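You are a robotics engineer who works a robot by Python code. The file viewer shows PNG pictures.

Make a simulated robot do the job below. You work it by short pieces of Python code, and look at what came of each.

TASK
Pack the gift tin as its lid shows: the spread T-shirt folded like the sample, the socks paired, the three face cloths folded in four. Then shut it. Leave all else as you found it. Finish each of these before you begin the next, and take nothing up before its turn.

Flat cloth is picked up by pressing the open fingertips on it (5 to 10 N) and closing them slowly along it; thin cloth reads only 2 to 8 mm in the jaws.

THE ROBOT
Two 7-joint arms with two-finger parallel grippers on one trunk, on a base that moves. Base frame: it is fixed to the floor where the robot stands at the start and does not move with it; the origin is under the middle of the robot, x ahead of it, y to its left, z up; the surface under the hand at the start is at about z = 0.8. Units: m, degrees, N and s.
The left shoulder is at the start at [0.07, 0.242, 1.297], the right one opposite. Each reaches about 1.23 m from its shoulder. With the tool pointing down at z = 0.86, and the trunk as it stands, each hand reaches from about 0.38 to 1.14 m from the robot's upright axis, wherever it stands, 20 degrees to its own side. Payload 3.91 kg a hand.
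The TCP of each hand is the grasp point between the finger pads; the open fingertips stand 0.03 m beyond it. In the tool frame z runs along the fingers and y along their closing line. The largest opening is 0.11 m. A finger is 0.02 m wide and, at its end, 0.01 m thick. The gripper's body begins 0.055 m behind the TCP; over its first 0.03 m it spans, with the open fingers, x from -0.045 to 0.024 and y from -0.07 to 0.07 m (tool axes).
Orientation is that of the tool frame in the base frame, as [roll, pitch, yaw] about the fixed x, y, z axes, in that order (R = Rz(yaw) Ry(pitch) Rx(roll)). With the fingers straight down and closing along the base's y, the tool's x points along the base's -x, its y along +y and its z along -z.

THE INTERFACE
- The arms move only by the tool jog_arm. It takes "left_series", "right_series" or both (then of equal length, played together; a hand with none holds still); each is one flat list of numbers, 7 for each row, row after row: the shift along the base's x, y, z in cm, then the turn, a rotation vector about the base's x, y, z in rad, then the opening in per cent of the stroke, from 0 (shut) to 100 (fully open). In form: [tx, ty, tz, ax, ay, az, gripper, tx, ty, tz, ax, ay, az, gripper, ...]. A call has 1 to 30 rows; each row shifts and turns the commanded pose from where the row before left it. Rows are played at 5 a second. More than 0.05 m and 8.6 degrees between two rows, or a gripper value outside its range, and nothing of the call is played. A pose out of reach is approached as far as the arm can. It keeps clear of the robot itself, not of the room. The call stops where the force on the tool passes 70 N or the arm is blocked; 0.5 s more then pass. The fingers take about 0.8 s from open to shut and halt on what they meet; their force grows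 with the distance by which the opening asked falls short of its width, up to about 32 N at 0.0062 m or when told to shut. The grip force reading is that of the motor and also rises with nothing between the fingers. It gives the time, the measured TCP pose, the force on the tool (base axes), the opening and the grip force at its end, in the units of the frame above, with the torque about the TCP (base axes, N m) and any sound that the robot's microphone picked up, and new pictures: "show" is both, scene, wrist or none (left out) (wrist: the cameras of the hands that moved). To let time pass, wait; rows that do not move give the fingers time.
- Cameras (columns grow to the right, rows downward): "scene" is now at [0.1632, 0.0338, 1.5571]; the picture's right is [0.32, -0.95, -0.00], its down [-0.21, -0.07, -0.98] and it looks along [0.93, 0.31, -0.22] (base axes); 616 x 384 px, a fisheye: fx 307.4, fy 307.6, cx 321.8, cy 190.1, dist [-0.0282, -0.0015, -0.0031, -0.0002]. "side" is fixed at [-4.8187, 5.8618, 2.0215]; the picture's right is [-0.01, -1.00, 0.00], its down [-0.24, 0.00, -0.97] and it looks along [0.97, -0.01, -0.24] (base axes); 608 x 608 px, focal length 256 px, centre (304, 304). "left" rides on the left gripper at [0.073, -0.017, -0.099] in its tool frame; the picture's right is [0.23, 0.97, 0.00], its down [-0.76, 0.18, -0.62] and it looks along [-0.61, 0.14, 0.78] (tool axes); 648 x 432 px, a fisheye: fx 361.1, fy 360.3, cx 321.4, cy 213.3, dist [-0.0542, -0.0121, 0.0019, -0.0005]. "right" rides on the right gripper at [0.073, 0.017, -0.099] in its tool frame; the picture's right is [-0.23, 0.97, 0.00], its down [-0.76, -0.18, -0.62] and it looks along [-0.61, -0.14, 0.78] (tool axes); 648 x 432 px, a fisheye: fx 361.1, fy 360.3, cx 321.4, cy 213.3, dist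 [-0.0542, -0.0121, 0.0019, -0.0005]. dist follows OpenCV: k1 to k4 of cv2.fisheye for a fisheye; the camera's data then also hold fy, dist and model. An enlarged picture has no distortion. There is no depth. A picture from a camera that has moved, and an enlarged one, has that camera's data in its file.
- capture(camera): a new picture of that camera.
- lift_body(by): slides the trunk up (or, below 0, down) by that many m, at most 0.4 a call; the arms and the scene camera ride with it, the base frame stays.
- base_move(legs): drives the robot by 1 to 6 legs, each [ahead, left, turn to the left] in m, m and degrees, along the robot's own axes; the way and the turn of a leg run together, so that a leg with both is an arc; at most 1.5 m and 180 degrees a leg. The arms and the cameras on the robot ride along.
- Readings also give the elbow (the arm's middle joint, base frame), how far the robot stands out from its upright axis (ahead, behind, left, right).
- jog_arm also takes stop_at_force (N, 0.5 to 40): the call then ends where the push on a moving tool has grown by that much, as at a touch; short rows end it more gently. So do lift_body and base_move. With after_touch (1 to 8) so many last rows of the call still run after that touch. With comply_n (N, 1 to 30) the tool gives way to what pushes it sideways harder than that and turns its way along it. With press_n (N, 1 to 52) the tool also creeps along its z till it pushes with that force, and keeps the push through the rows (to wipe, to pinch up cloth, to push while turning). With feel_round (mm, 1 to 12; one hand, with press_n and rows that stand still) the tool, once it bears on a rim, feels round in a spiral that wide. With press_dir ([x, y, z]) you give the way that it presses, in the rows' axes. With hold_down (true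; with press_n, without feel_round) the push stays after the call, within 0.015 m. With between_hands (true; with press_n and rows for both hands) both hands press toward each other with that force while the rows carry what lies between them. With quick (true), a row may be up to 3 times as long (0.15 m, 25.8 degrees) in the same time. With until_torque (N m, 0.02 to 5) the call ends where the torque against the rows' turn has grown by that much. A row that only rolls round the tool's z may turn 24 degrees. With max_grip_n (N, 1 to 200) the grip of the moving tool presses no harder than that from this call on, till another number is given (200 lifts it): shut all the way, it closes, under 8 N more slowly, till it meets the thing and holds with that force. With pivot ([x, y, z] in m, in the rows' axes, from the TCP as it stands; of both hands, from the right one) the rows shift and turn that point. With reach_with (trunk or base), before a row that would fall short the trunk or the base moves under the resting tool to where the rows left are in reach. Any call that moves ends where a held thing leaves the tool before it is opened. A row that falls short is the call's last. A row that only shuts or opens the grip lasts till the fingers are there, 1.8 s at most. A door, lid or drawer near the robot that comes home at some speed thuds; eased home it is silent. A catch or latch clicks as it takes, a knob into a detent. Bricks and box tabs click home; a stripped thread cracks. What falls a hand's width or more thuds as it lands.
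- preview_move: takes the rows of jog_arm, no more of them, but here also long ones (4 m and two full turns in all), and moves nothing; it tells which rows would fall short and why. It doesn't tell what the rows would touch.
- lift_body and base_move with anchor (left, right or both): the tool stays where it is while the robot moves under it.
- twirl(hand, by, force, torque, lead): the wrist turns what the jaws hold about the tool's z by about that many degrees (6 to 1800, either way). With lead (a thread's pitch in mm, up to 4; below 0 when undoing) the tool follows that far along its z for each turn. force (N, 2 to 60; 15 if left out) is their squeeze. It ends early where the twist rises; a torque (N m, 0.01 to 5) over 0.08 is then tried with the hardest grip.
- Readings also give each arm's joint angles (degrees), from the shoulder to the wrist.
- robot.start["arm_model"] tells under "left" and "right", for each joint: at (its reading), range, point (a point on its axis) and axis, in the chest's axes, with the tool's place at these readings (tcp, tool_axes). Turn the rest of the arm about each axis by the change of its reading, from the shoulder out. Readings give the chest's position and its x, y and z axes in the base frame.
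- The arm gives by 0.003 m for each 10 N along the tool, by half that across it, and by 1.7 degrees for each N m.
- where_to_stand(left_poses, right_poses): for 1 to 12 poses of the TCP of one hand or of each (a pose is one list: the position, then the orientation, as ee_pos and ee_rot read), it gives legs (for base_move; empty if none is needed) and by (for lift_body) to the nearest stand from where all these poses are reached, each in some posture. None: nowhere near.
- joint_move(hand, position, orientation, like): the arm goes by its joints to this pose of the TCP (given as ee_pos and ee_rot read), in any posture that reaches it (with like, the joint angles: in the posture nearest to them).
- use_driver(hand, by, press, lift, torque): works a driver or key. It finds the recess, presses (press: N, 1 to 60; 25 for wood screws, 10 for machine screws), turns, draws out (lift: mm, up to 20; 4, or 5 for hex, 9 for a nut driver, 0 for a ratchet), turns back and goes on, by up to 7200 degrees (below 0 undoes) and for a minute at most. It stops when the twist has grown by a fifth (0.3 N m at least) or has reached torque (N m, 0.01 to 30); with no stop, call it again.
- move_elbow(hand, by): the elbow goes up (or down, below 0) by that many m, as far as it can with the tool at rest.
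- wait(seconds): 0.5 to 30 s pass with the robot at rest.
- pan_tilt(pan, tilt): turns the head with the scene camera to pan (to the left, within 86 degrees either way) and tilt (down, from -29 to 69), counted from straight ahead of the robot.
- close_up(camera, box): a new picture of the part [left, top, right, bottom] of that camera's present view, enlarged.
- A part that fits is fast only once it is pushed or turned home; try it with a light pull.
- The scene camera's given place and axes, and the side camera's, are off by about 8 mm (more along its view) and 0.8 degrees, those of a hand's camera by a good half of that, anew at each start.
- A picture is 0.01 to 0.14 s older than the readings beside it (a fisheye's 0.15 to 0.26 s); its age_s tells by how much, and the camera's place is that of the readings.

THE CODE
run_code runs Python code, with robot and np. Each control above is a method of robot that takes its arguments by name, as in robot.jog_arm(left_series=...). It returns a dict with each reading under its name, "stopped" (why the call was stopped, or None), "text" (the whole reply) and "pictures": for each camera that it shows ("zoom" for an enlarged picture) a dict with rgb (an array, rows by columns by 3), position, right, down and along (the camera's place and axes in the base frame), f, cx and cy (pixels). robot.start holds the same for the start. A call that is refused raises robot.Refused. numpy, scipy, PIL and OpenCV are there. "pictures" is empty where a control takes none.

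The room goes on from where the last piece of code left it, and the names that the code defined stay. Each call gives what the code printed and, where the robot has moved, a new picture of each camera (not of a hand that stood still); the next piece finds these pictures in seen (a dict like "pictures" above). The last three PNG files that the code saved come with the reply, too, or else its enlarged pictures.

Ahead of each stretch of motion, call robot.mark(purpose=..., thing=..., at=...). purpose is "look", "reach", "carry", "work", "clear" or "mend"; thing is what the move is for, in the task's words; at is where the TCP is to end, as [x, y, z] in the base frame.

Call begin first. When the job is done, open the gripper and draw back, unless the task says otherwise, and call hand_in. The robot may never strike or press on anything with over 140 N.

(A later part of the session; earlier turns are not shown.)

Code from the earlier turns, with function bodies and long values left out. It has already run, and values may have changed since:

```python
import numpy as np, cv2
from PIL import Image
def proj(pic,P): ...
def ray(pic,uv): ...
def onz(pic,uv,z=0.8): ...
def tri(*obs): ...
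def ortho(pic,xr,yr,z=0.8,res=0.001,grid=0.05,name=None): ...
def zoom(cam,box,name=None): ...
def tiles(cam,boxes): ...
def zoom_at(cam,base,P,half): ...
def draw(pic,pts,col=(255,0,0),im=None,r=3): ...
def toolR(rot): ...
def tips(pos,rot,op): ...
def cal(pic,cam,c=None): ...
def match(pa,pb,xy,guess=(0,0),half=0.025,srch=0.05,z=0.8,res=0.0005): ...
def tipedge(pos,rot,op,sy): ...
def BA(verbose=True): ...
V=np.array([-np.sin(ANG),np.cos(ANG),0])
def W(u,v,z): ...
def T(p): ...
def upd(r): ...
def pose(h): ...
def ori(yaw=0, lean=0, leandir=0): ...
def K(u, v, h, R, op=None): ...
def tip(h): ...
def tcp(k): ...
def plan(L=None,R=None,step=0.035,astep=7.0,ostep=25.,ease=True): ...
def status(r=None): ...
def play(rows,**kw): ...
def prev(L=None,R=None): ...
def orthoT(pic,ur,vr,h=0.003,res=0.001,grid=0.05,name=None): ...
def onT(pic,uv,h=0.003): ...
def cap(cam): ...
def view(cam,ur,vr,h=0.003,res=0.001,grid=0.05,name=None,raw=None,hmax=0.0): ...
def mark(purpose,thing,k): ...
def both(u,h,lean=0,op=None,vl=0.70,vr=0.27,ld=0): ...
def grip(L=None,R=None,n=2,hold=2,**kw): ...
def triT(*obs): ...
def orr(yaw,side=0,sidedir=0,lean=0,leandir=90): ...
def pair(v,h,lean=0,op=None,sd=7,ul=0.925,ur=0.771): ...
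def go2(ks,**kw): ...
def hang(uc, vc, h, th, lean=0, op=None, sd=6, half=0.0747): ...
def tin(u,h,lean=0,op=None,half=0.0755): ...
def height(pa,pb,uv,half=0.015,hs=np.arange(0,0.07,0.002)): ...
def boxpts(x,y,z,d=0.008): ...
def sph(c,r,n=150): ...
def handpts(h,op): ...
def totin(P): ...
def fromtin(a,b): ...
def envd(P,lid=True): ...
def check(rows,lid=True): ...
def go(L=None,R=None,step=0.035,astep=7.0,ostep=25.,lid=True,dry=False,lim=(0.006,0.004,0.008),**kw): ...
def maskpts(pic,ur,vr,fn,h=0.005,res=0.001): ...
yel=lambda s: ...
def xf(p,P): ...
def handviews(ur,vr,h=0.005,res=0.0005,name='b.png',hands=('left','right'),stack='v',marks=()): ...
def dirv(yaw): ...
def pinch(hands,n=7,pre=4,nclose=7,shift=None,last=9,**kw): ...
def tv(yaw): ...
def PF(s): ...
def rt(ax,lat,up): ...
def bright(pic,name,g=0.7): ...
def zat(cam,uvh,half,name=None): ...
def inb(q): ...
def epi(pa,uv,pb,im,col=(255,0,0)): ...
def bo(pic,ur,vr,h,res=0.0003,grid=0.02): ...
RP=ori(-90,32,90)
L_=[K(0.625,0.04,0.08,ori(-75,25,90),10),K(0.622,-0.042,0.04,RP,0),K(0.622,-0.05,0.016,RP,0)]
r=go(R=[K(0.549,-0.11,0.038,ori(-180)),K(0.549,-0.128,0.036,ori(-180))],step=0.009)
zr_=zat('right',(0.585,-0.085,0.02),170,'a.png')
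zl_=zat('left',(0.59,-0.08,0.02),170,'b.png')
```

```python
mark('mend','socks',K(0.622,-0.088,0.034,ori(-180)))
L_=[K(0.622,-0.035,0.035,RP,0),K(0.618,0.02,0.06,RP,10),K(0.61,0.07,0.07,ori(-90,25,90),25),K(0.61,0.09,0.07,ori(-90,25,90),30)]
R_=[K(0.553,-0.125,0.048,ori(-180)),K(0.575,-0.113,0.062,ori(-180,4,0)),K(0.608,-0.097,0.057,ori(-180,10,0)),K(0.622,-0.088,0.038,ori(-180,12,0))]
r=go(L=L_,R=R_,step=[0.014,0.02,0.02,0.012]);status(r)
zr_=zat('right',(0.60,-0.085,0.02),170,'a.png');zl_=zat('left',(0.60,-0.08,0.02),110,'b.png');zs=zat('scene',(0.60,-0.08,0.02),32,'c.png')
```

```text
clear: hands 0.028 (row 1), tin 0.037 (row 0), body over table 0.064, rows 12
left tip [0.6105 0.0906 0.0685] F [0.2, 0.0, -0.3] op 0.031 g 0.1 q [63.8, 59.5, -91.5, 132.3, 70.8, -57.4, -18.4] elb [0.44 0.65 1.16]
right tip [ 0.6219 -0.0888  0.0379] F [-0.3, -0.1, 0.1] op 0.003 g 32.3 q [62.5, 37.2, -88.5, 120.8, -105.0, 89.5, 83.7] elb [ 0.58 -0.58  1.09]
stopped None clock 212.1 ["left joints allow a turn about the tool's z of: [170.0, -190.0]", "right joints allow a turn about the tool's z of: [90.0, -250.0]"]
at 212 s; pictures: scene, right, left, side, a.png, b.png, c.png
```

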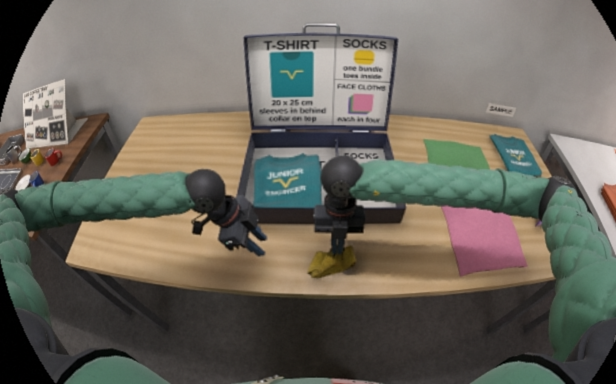

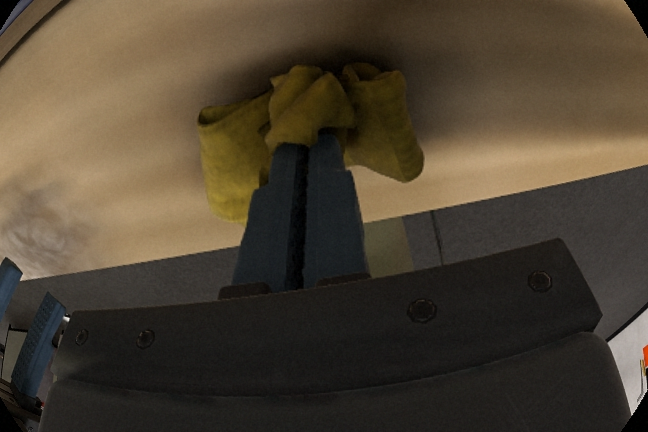

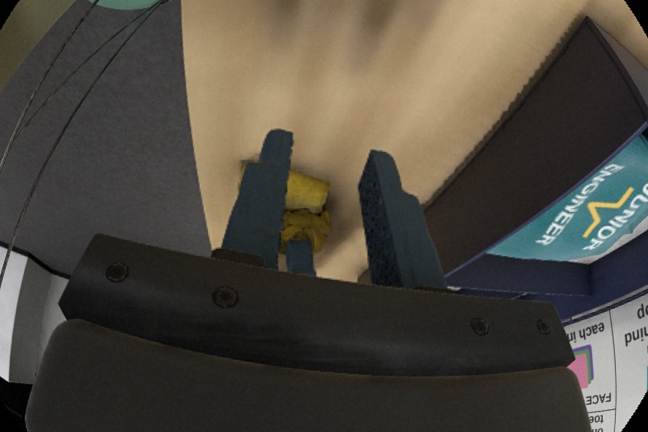

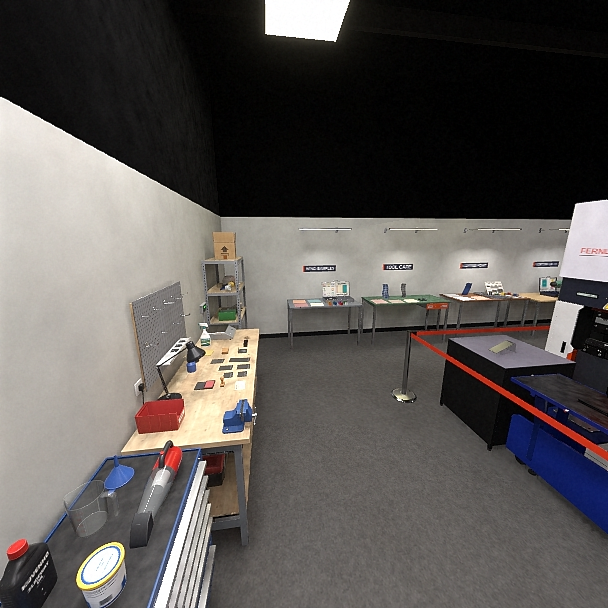

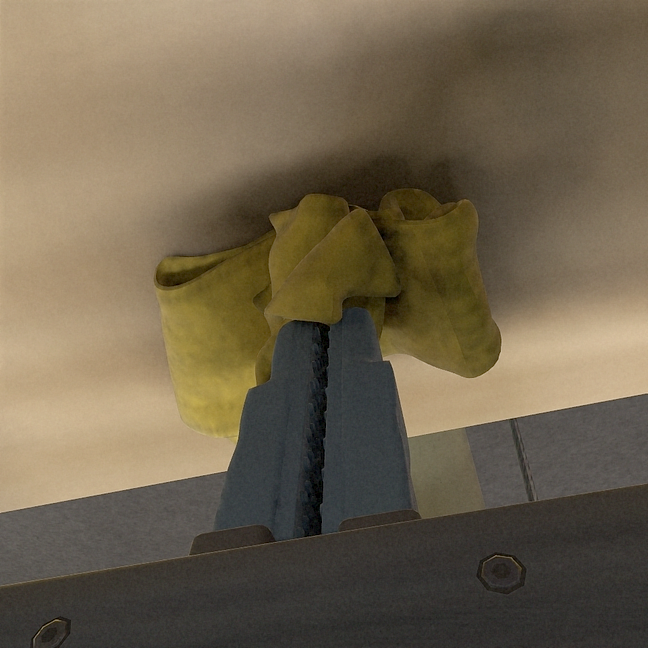

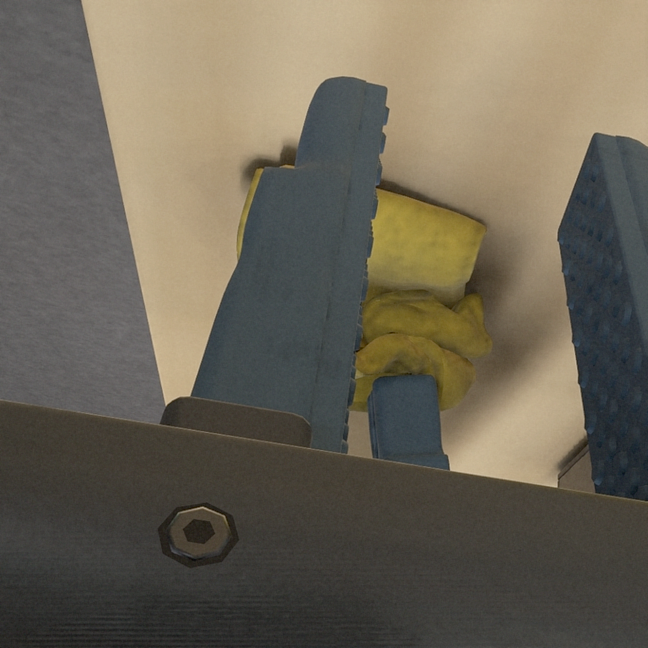

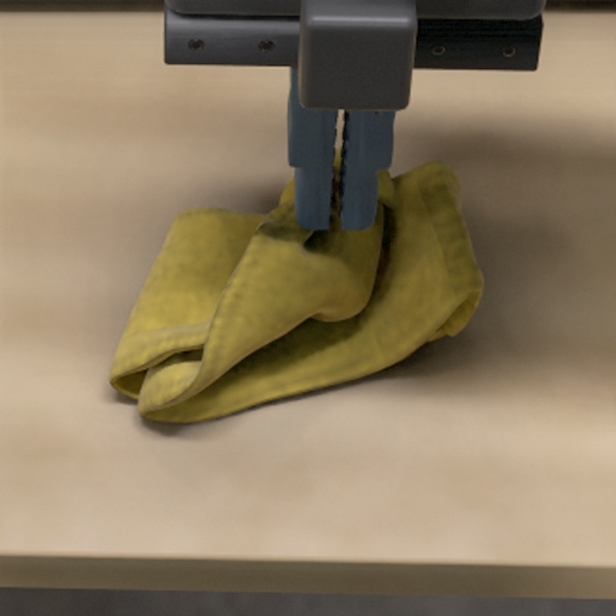

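```python
r=go(R=[K(0.619,-0.087,0.026,ori(-180,8,0)),K(0.611,-0.085,0.014,ori(-180,3,0))],step=0.007);status(r)
mark('clear','socks',K(0.607,-0.075,0.085,ori(-180)))
r=go(R=[K(0.611,-0.085,0.015,ori(-180,3,0),13),K(0.611,-0.085,0.04,ori(-180,2,0),15),K(0.61,-0.09,0.075,ori(-180),20),K(0.61,-0.14,0.095,ori(-180),25)],step=[0.006,0.012,0.02,0.025],ostep=8);status(r)
zr_=zat('right',(0.605,-0.08,0.02),110,'a.png');zs=zat('scene',(0.60,-0.08,0.02),32,'c.png')
Image.fromarray(np.hstack([bo(zs,(0.53,0.68),(-0.16,0.0),0.02),bo(zr_,(0.53,0.68),(-0.16,0.0),0.02)])).save('b.png')
```

```text
clear: hands 0.102 (row 5), tin 0.055 (row 2), body over table 0.098, rows 6
left tip [0.6105 0.0906 0.0685] F [0.2, -0.1, 0.0] op 0.031 g 0.1 q [63.8, 59.5, -91.5, 132.3, 70.8, -57.4, -18.4] elb [0.44 0.65 1.16]
right tip [ 0.6114 -0.0849  0.0152] F [1.2, 0.1, 2.4] op 0.0029 g 32.1 q [60.9, 37.4, -91.2, 124.4, -117.0, 87.7, 88.3] elb [ 0.57 -0.58  1.08]
stopped None clock 213.7 ["right joints allow a turn about the tool's z of: [100.0, -270.0]"]
clear: hands 0.102 (row 1), tin 0.057 (row 0), body over table 0.099, rows 10
left tip [0.6104 0.0906 0.0685] F [0.3, -0.1, 0.0] op 0.031 g 0.1 q [63.8, 59.6, -91.5, 132.3, 70.9, -57.4, -18.5] elb [0.44 0.65 1.16]
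right tip [ 0.6099 -0.1403  0.094 ] F [0.1, -0.8, -0.2] op 0.0238 g 0.1 q [65.3, 44.7, -87.8, 132.6, -113.9, 90.7, 88.0] elb [ 0.55 -0.64  1.13]
stopped None clock 216.2 ["right joints allow a turn about the tool's z of: [100.0, -270.0]"]
at 216 s; pictures: scene, right, side, a.png, c.png, b.png
```

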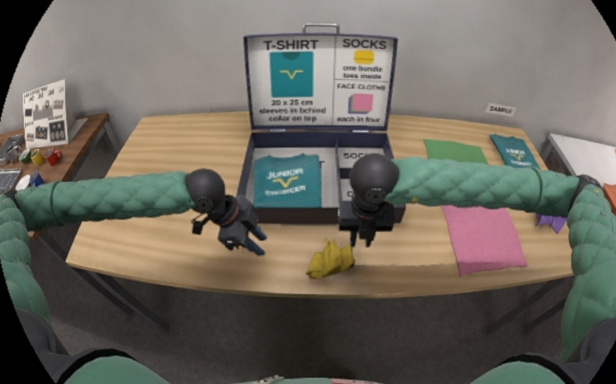

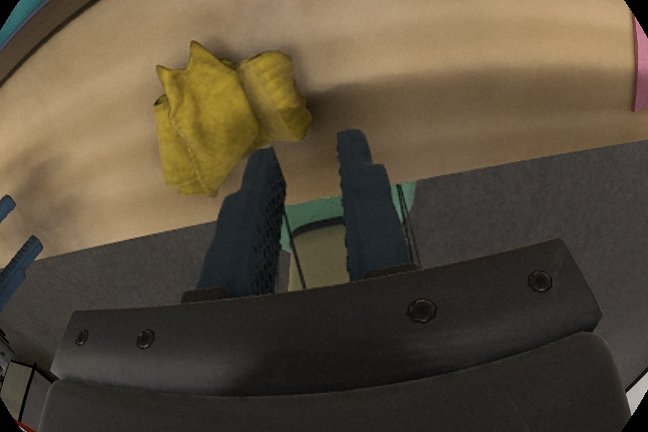

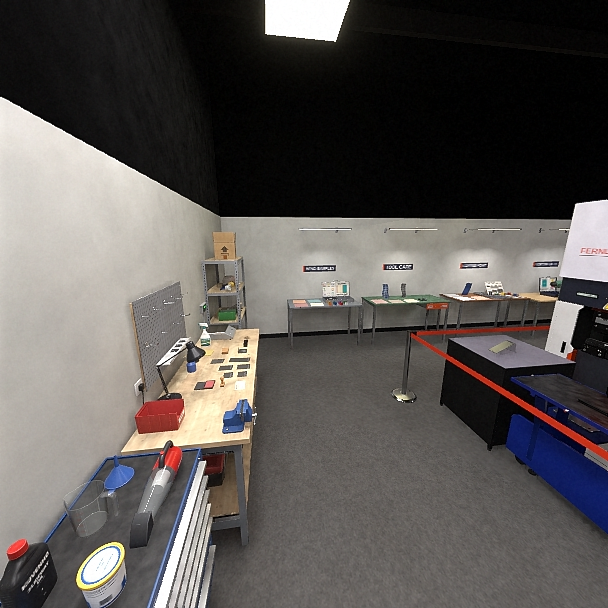

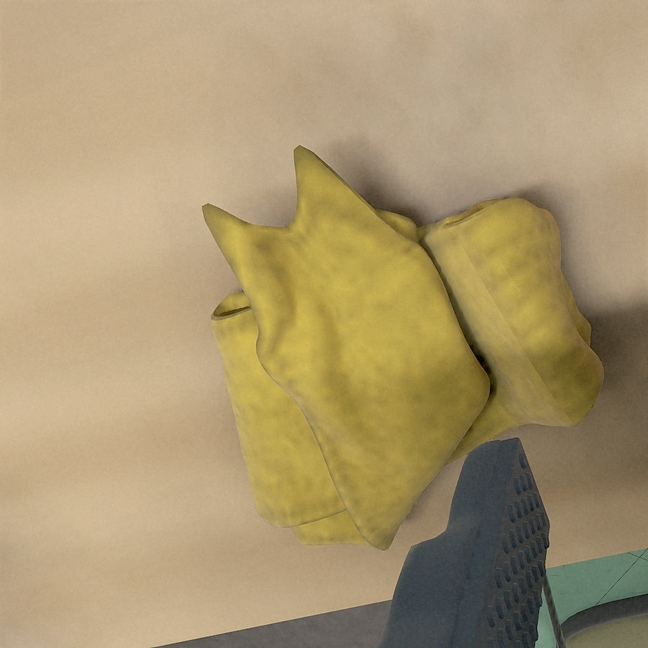

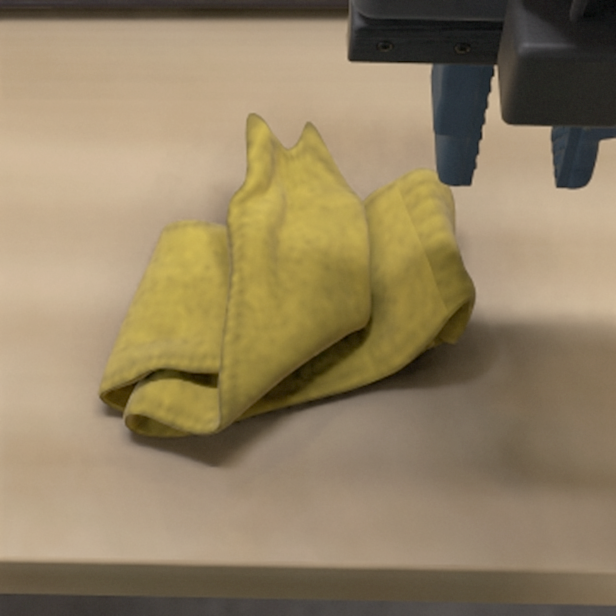

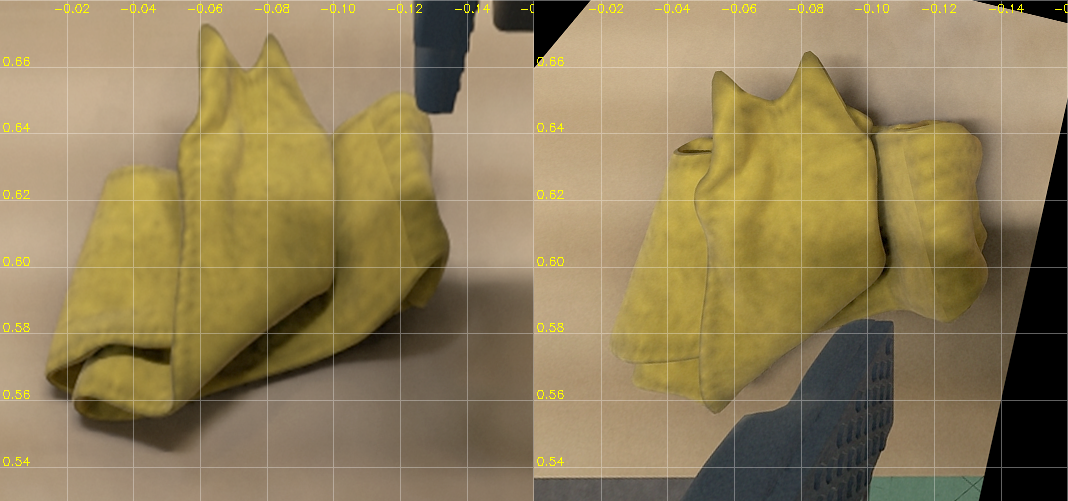

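```python
mark('mend','socks',K(0.615,-0.131,0.003,ori(-180)))
r=go(R=[K(0.615,-0.132,0.05,ori(-180,3,270),37),K(0.615,-0.132,0.012,ori(-180,3,270),37)],L=[K(0.62,0.13,0.09,ori(-70,12,90),30),K(0.63,0.17,0.10,ori(-50),30)],step=[0.025,0.016])
r=pinch(['right'],n=8,shift=V*0.011,nclose=7,last=12,press_dir=[0,0,-1])
zr_=zat('right',(0.61,-0.11,0.02),170,'a.png');zs=zat('scene',(0.60,-0.09,0.02),32,'c.png')
```

```text
clear: hands 0.157 (row 0), tin 0.060 (row 8), body over table 0.093, rows 9
left tip [0.6298 0.17   0.0999] F [0.0, -0.3, -0.2] op 0.031 g 0.1 q [69.9, 57.9, -90.9, 132.5, 69.7, -84.3, 25.3] elb [0.46 0.64 1.19]
right tip [ 0.6155 -0.1205  0.0038] F [1.4, -1.3, 8.7] op 0.0045 g 31.9 q [58.8, 43.0, -90.6, 126.4, -121.5, 82.9, 85.3] elb [ 0.53 -0.63  1.08]
stopped None clock 221.6 ["right joints allow a turn about the tool's z of: [110.0, -280.0]"]
at 222 s; pictures: scene, right, left, side, a.png, c.png
```

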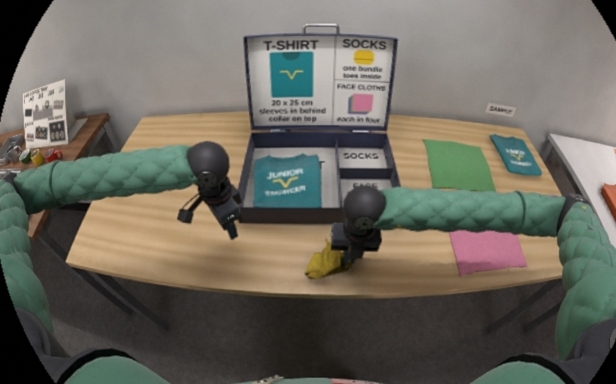

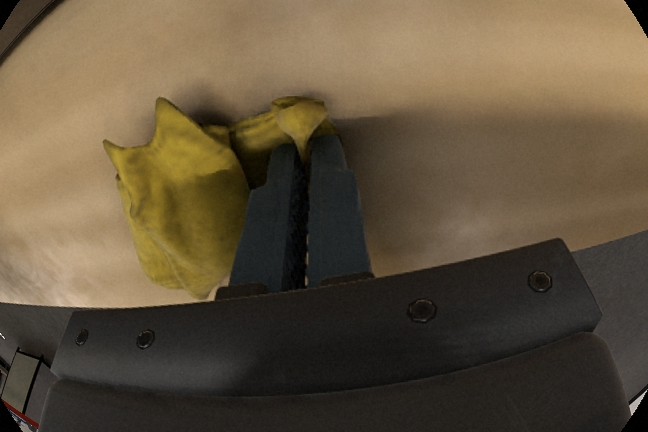

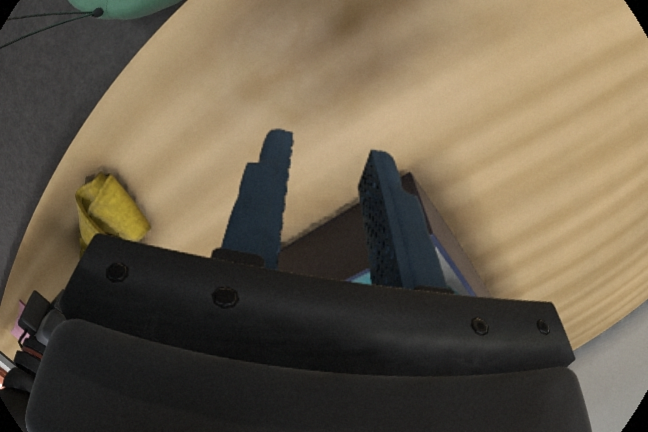

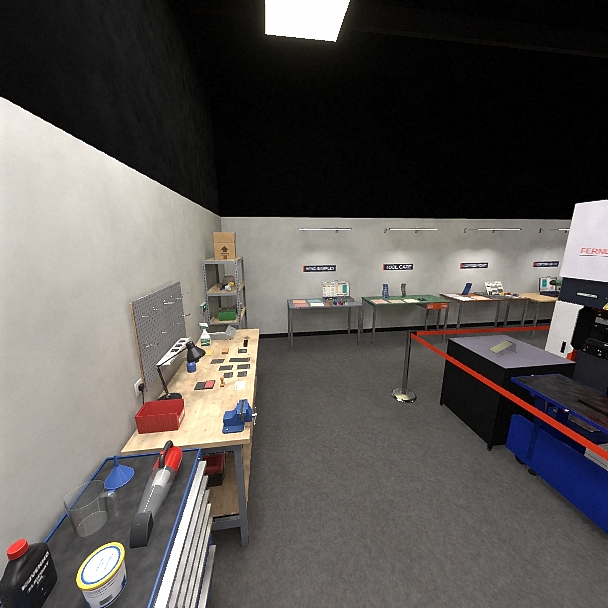

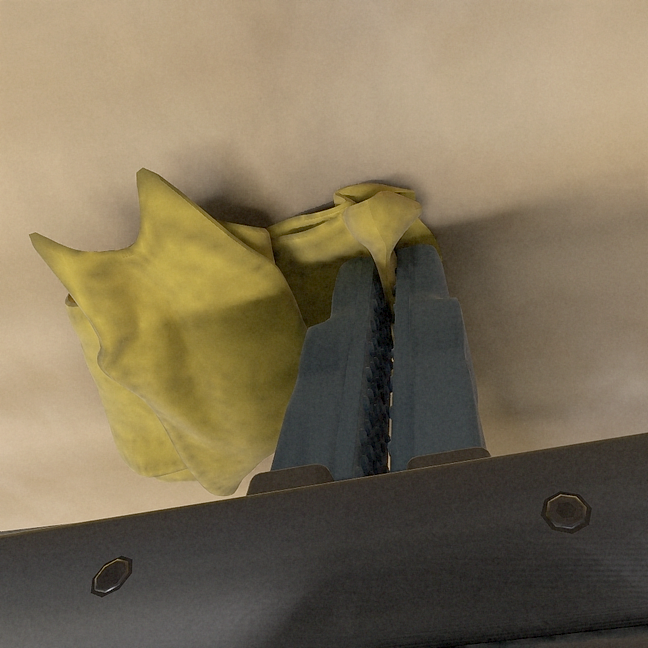

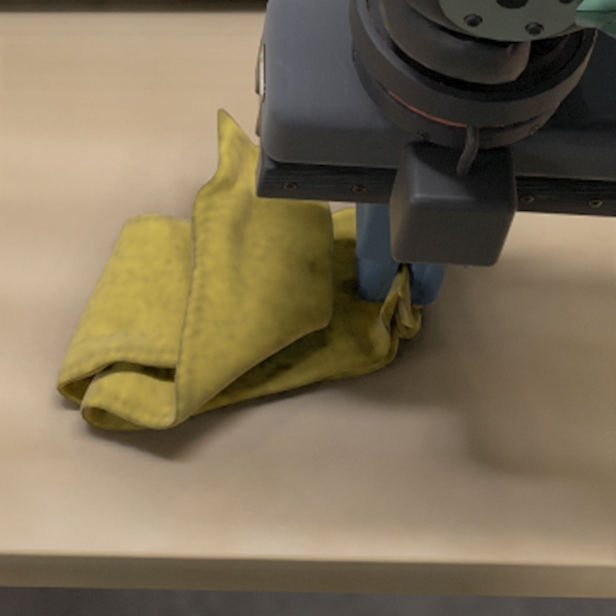

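```python
r=go(R=[K(0.618,-0.115,0.03,ori(-180)),K(0.622,-0.10,0.075,ori(-180))],step=0.016);status(r)
zr_=zat('right',(0.61,-0.10,0.05),150,'a.png');zs=zat('scene',(0.61,-0.08,0.04),32,'c.png')
```

```text
clear: hands 0.140 (row 6), tin 0.058 (row 0), body over table 0.092, rows 7
left tip [0.6299 0.1701 0.0999] F [-0.1, -0.2, -0.1] op 0.031 g 0.1 q [69.9, 57.9, -90.9, 132.6, 69.7, -84.3, 25.4] elb [0.46 0.64 1.19]
right tip [ 0.6217 -0.0996  0.0728] F [0.0, -0.1, 0.0] op 0.0043 g 31.8 q [63.3, 39.4, -87.5, 128.4, -115.5, 91.4, 88.5] elb [ 0.57 -0.6   1.1 ]
stopped None clock 223.4 ["right joints allow a turn about the tool's z of: [100.0, -270.0]"]
at 224 s; pictures: scene, right, side, a.png, c.png
```

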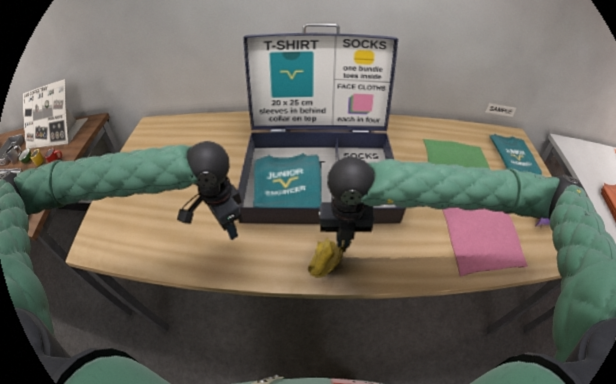

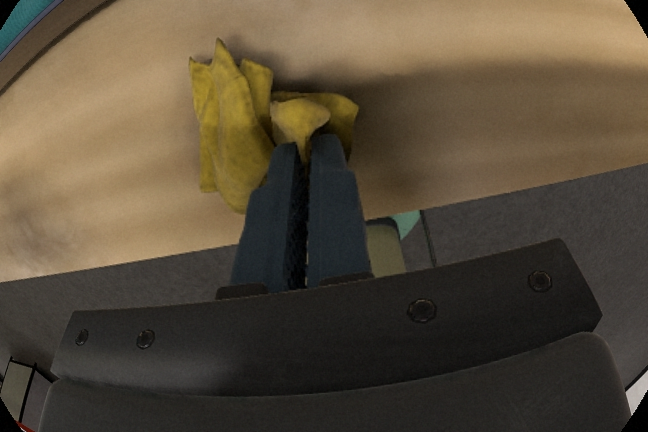

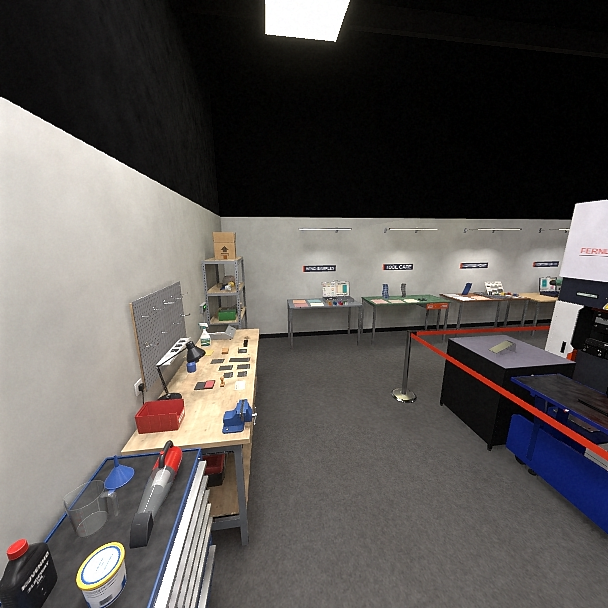

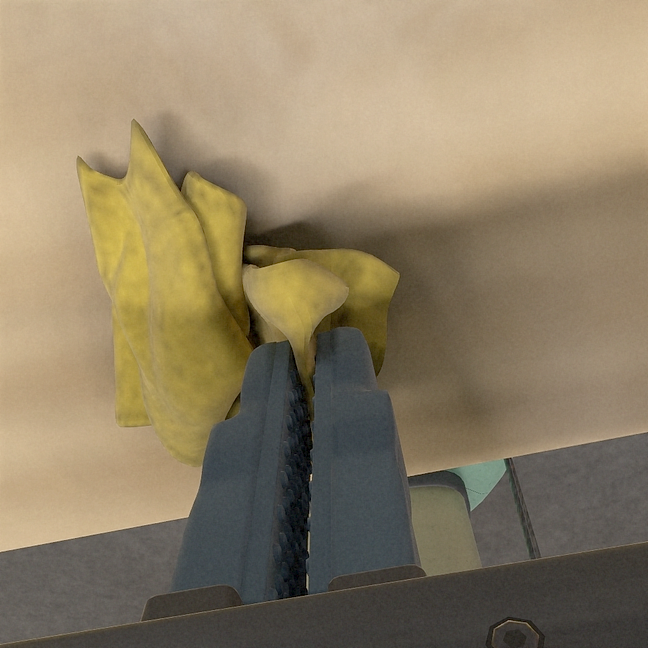

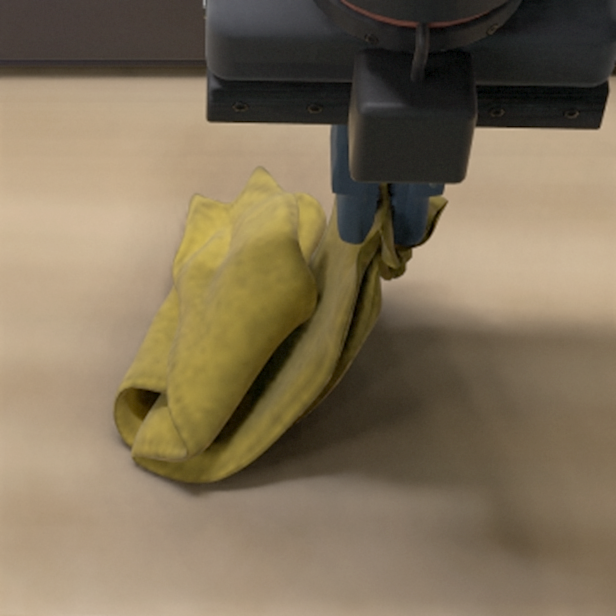

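```python
r=go(R=[K(0.628,-0.07,0.14,ori(-180)),K(0.635,-0.04,0.22,ori(-180)),K(0.64,-0.02,0.285,ori(-180))],step=0.024);status(r)
zs=zat('scene',(0.63,-0.02,0.16),55,'c.png');zl_=cap('left');bright(zl_,'b.png')
```

```text
clear: hands 0.081 (row 9), tin 0.099 (row 0), body over table 0.168, rows 11
left tip [0.6301 0.1699 0.0998] F [-0.2, -0.2, -0.2] op 0.031 g 0.0 q [69.9, 57.9, -90.9, 132.7, 69.6, -84.4, 25.5] elb [0.46 0.64 1.19]
right tip [ 0.6397 -0.0197  0.2847] F [0.0, 0.2, -0.2] op 0.0043 g 32.0 q [80.9, 29.1, -79.4, 127.3, -93.0, 99.8, 97.5] elb [ 0.66 -0.51  1.23]
stopped None clock 226.3 ["right joints allow a turn about the tool's z of: [70.0, -260.0]"]
at 227 s; pictures: scene, right, side, c.png, b.png
```

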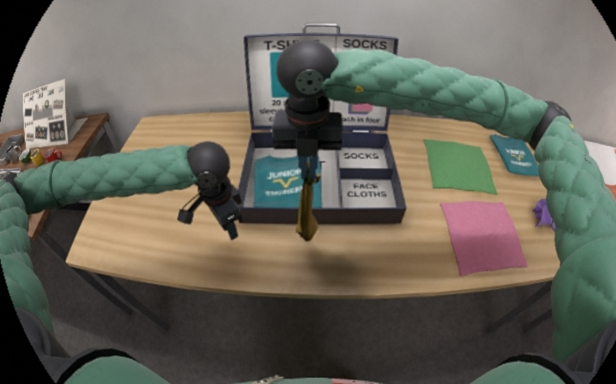

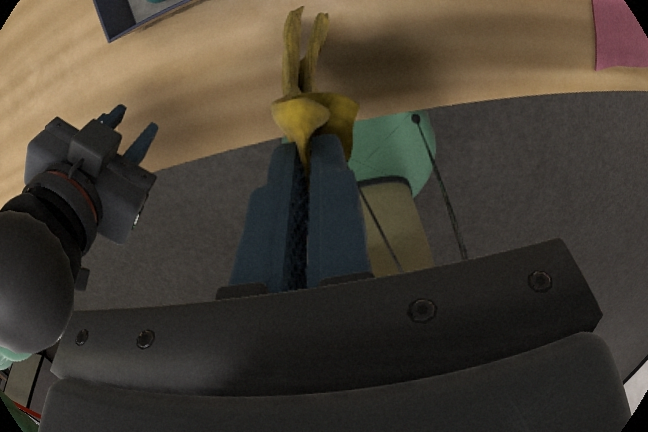

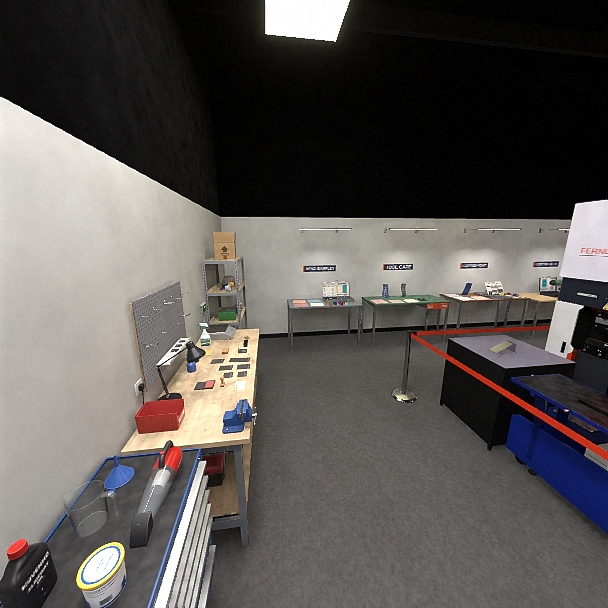

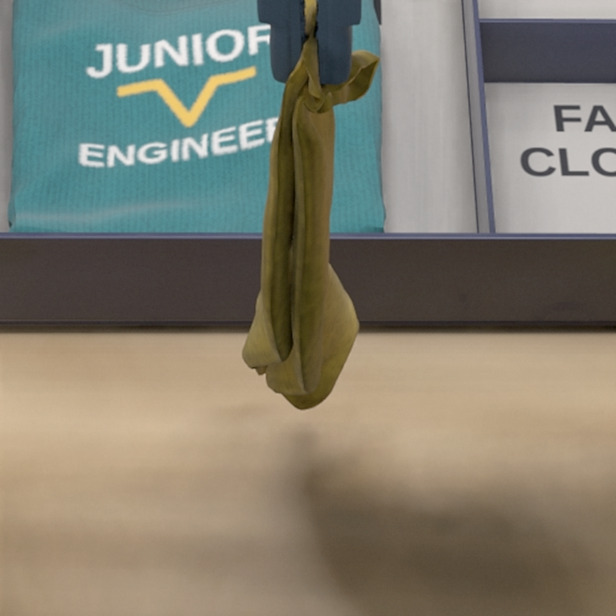

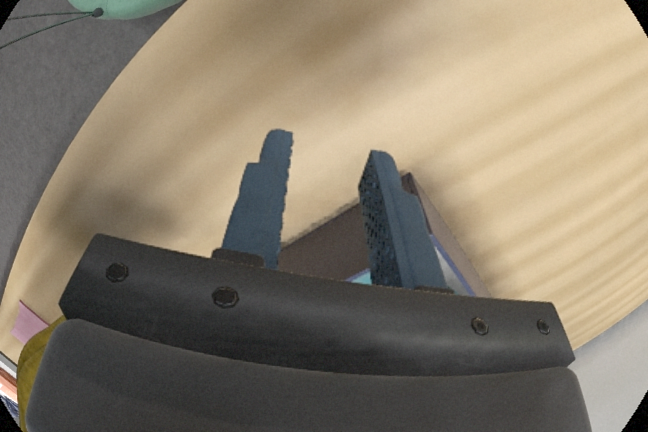

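```python
R_=[K(0.632,-0.022,0.262,ori(-180)),K(0.63,-0.06,0.218,ori(-180)),K(0.63,-0.17,0.11,ori(-180,8,270)),K(0.63,-0.255,0.035,ori(-180,16,270)),K(0.63,-0.285,0.013,ori(-180,20,270))]
r=go(R=R_,step=[0.014,0.016,0.022,0.02,0.012]);status(r)
s=view('scene',(0.53,0.74),(-0.34,0.03),h=0.006,raw='a.png',name='b.png',res=0.0004,grid=0.02)
```

```text
clear: hands 0.077 (row 1), tin 0.074 (row 19), body over table 0.070, rows 23
left tip [0.6298 0.1686 0.1002] F [-0.1, -0.2, -0.1] op 0.031 g 0.1 q [69.9, 57.9, -90.9, 132.5, 69.8, -84.3, 25.2] elb [0.46 0.64 1.19]
right tip [ 0.6298 -0.285   0.0129] F [0.4, -0.2, 0.0] op 0.0043 g 32.4 q [55.6, 67.6, -86.6, 126.9, -107.9, 57.8, 59.2] elb [ 0.38 -0.77  1.17]
stopped None clock 234.1 ["right joints allow a turn about the tool's z of: [110.0, -230.0]"]
at 234 s; pictures: scene, right, side, a.png, b.png
```

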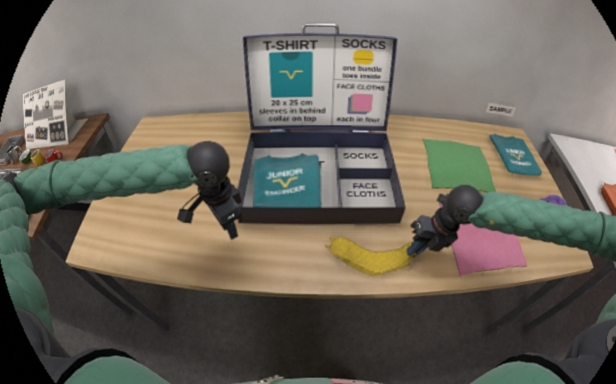

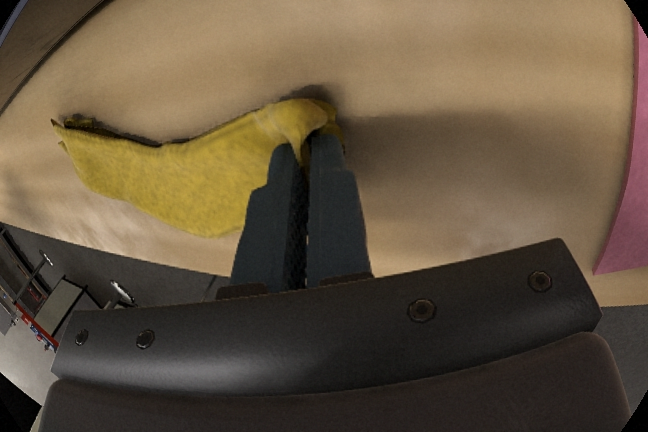

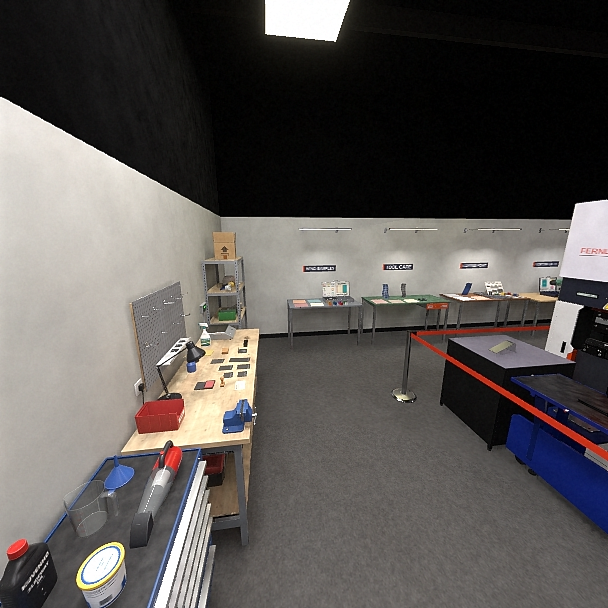

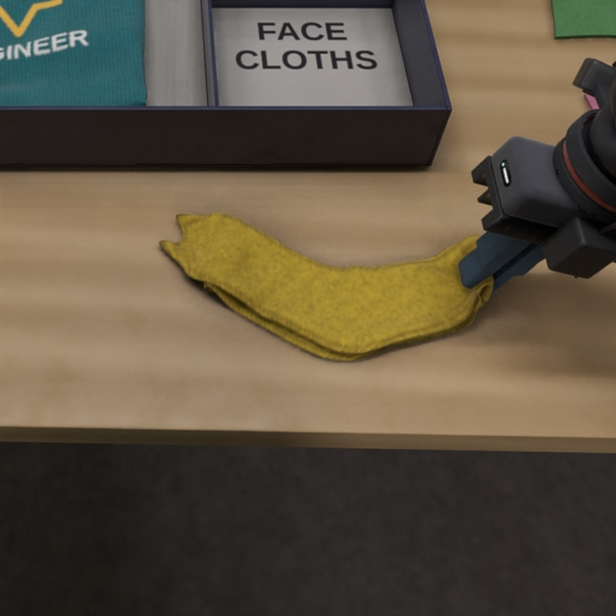

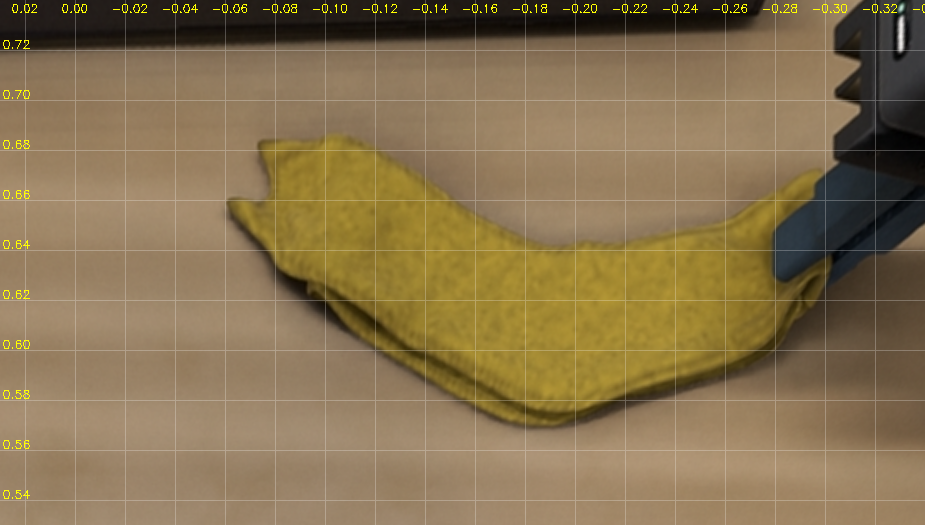

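```python
def PF(s): return np.array([0.6715,-0.0675])-s*tv(-28.5)
mark('mend','socks',K(*PF(0.03),0.002,ori(-28.5)))
r=go(R=[K(0.631,-0.291,0.012,ori(-170,8,280),18),K(0.634,-0.305,0.011,ori(-170,0),20),K(0.639,-0.33,0.011,ori(-170,0),20)],step=0.008,ostep=8)
r=go(R=[K(0.642,-0.345,0.035,ori(-165),22),K(0.63,-0.38,0.09,ori(-130,8,270),30),K(0.62,-0.42,0.11,ori(-110,10,270),35)],
     L=[K(0.64,0.12,0.10,ori(-45),35),K(0.655,-0.04,0.075,ori(-30),40),K(*PF(0.03),0.045,ori(-28.5),42)],step=[0.025,0.035,0.022]);status(r)
zl_=zat('left',(0.65,-0.11,0.005),130,'a.png')
s=view('scene',(0.53,0.74),(-0.36,-0.02),h=0.006,raw='c.png')
Image.fromarray(np.vstack([bo(s,(0.55,0.71),(-0.36,-0.04),0.007,0.0004),bo(cap('left'),(0.55,0.71),(-0.36,-0.04),0.007,0.0004)])).save('b.png')
```

```text
clear: hands 0.347 (row 3), tin 0.061 (row 2), body over table 0.073, rows 9
clear: hands 0.196 (row 10), tin 0.047 (row 10), body over table 0.102, rows 12
left tip [ 0.6571 -0.0927  0.045 ] F [-0.3, -0.2, 0.1] op 0.043 g 0.1 q [65.0, 26.7, -90.6, 117.4, 64.1, -89.5, 61.8] elb [0.62 0.41 1.09]
right tip [ 0.6199 -0.4202  0.1098] F [0.1, -0.1, -0.1] op 0.0358 g 0.0 q [68.1, 81.2, -88.9, 131.0, -99.9, 68.9, -19.6] elb [ 0.29 -0.82  1.26]
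stopped None clock 240.1 ["left joints allow a turn about the tool's z of: [240.0, -130.0]", "right joints allow a turn about the tool's z of: [190.0, -150.0]"]
at 240 s; pictures: scene, right, left, side, a.png, c.png, b.png
```

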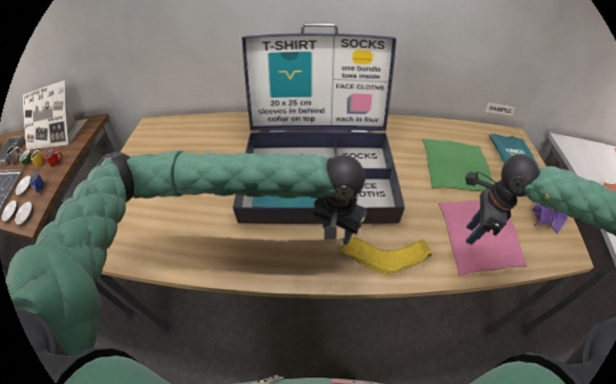

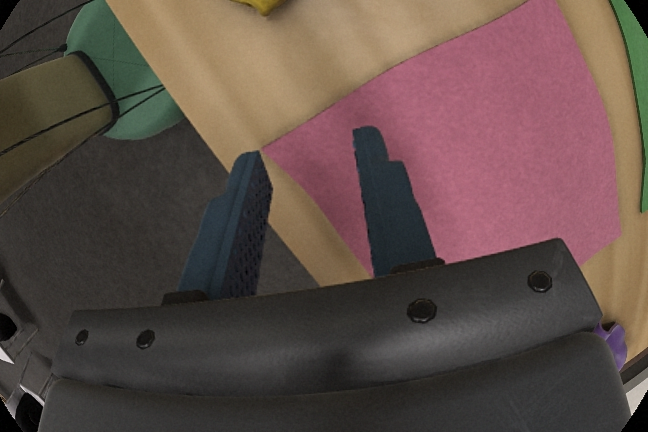

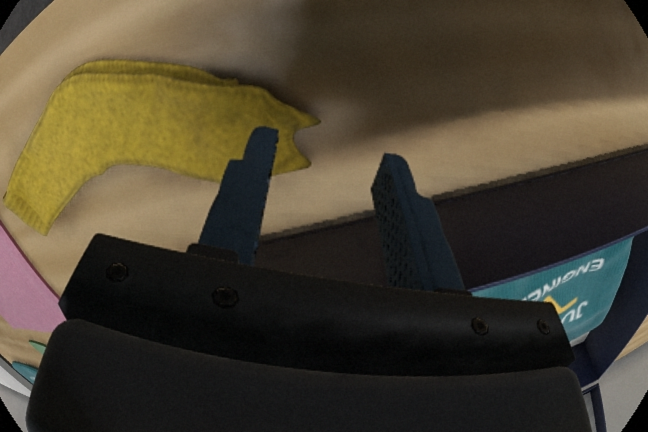

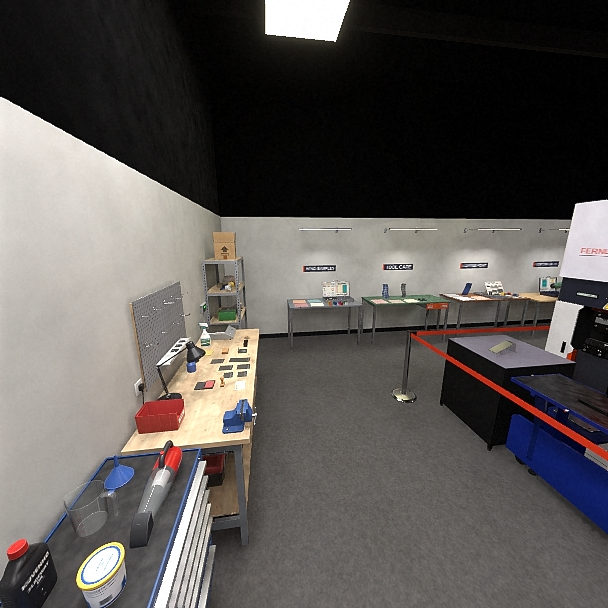

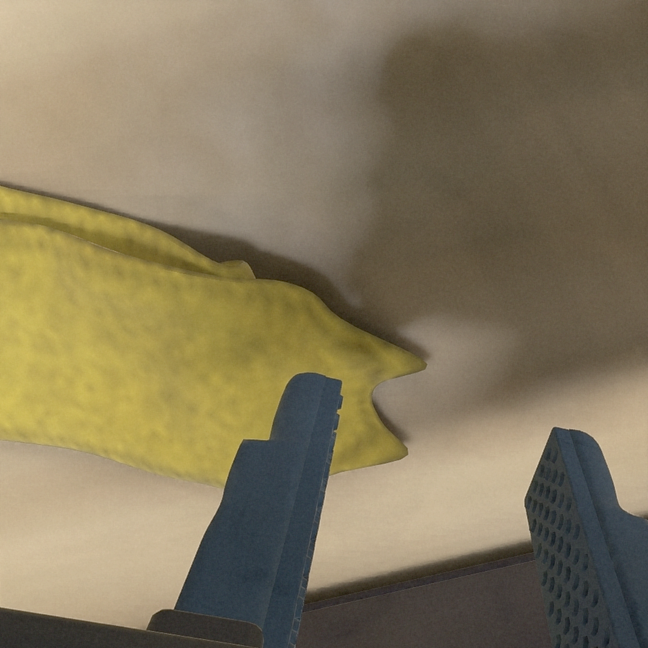

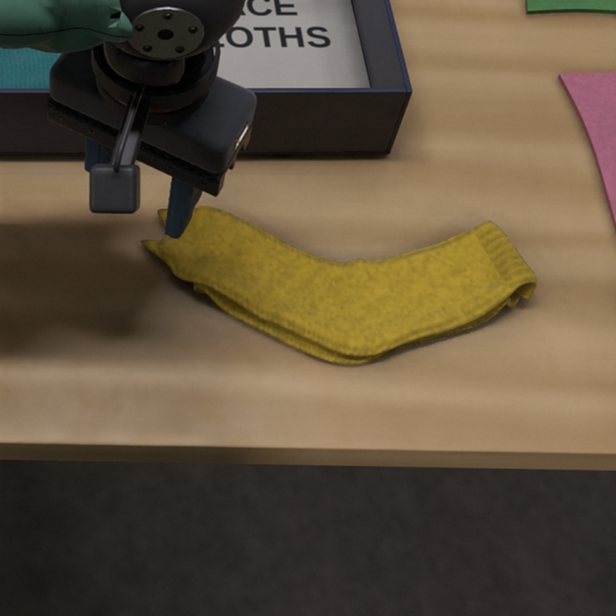

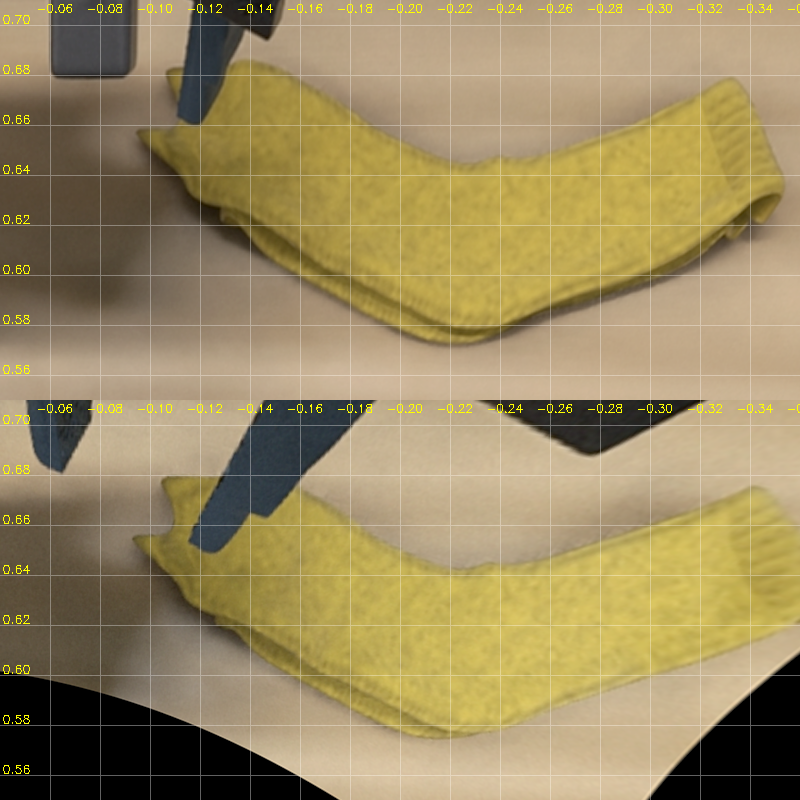

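```python
def PF(s): return np.array([0.6665,-0.0995])-s*tv(-28)
mark('mend','socks',K(*PF(0.0415),0.002,ori(-28)))
r=go(L=[K(*PF(0.0415),0.03,ori(-28),67),K(*PF(0.0415),0.011,ori(-28),67)],step=0.018)
r=pinch(['left'],n=8,shift=-dirv(-28)*0.029,nclose=11,last=12)
zl_=zat('left',(0.635,-0.165,0.01),120,'a.png');zs=zat('scene',(0.63,-0.17,0.01),32,'c.png')
```

```text
clear: hands 0.166 (row 2), tin 0.038 (row 5), body over table 0.096, rows 6
left tip [ 0.6344 -0.1619  0.0016] F [0.8, 1.8, 8.5] op 0.0072 g 22.5 q [61.9, 18.9, -92.7, 112.3, 60.6, -89.2, 65.7] elb [0.63 0.34 1.05]
right tip [ 0.6198 -0.4201  0.1098] F [0.3, -0.2, -0.2] op 0.0358 g 0.0 q [68.2, 81.2, -88.8, 131.0, -99.8, 69.0, -19.6] elb [ 0.29 -0.82  1.26]
stopped None clock 245.0 ["left joints allow a turn about the tool's z of: [250.0, -130.0]"]
at 245 s; pictures: scene, left, side, a.png, c.png
```

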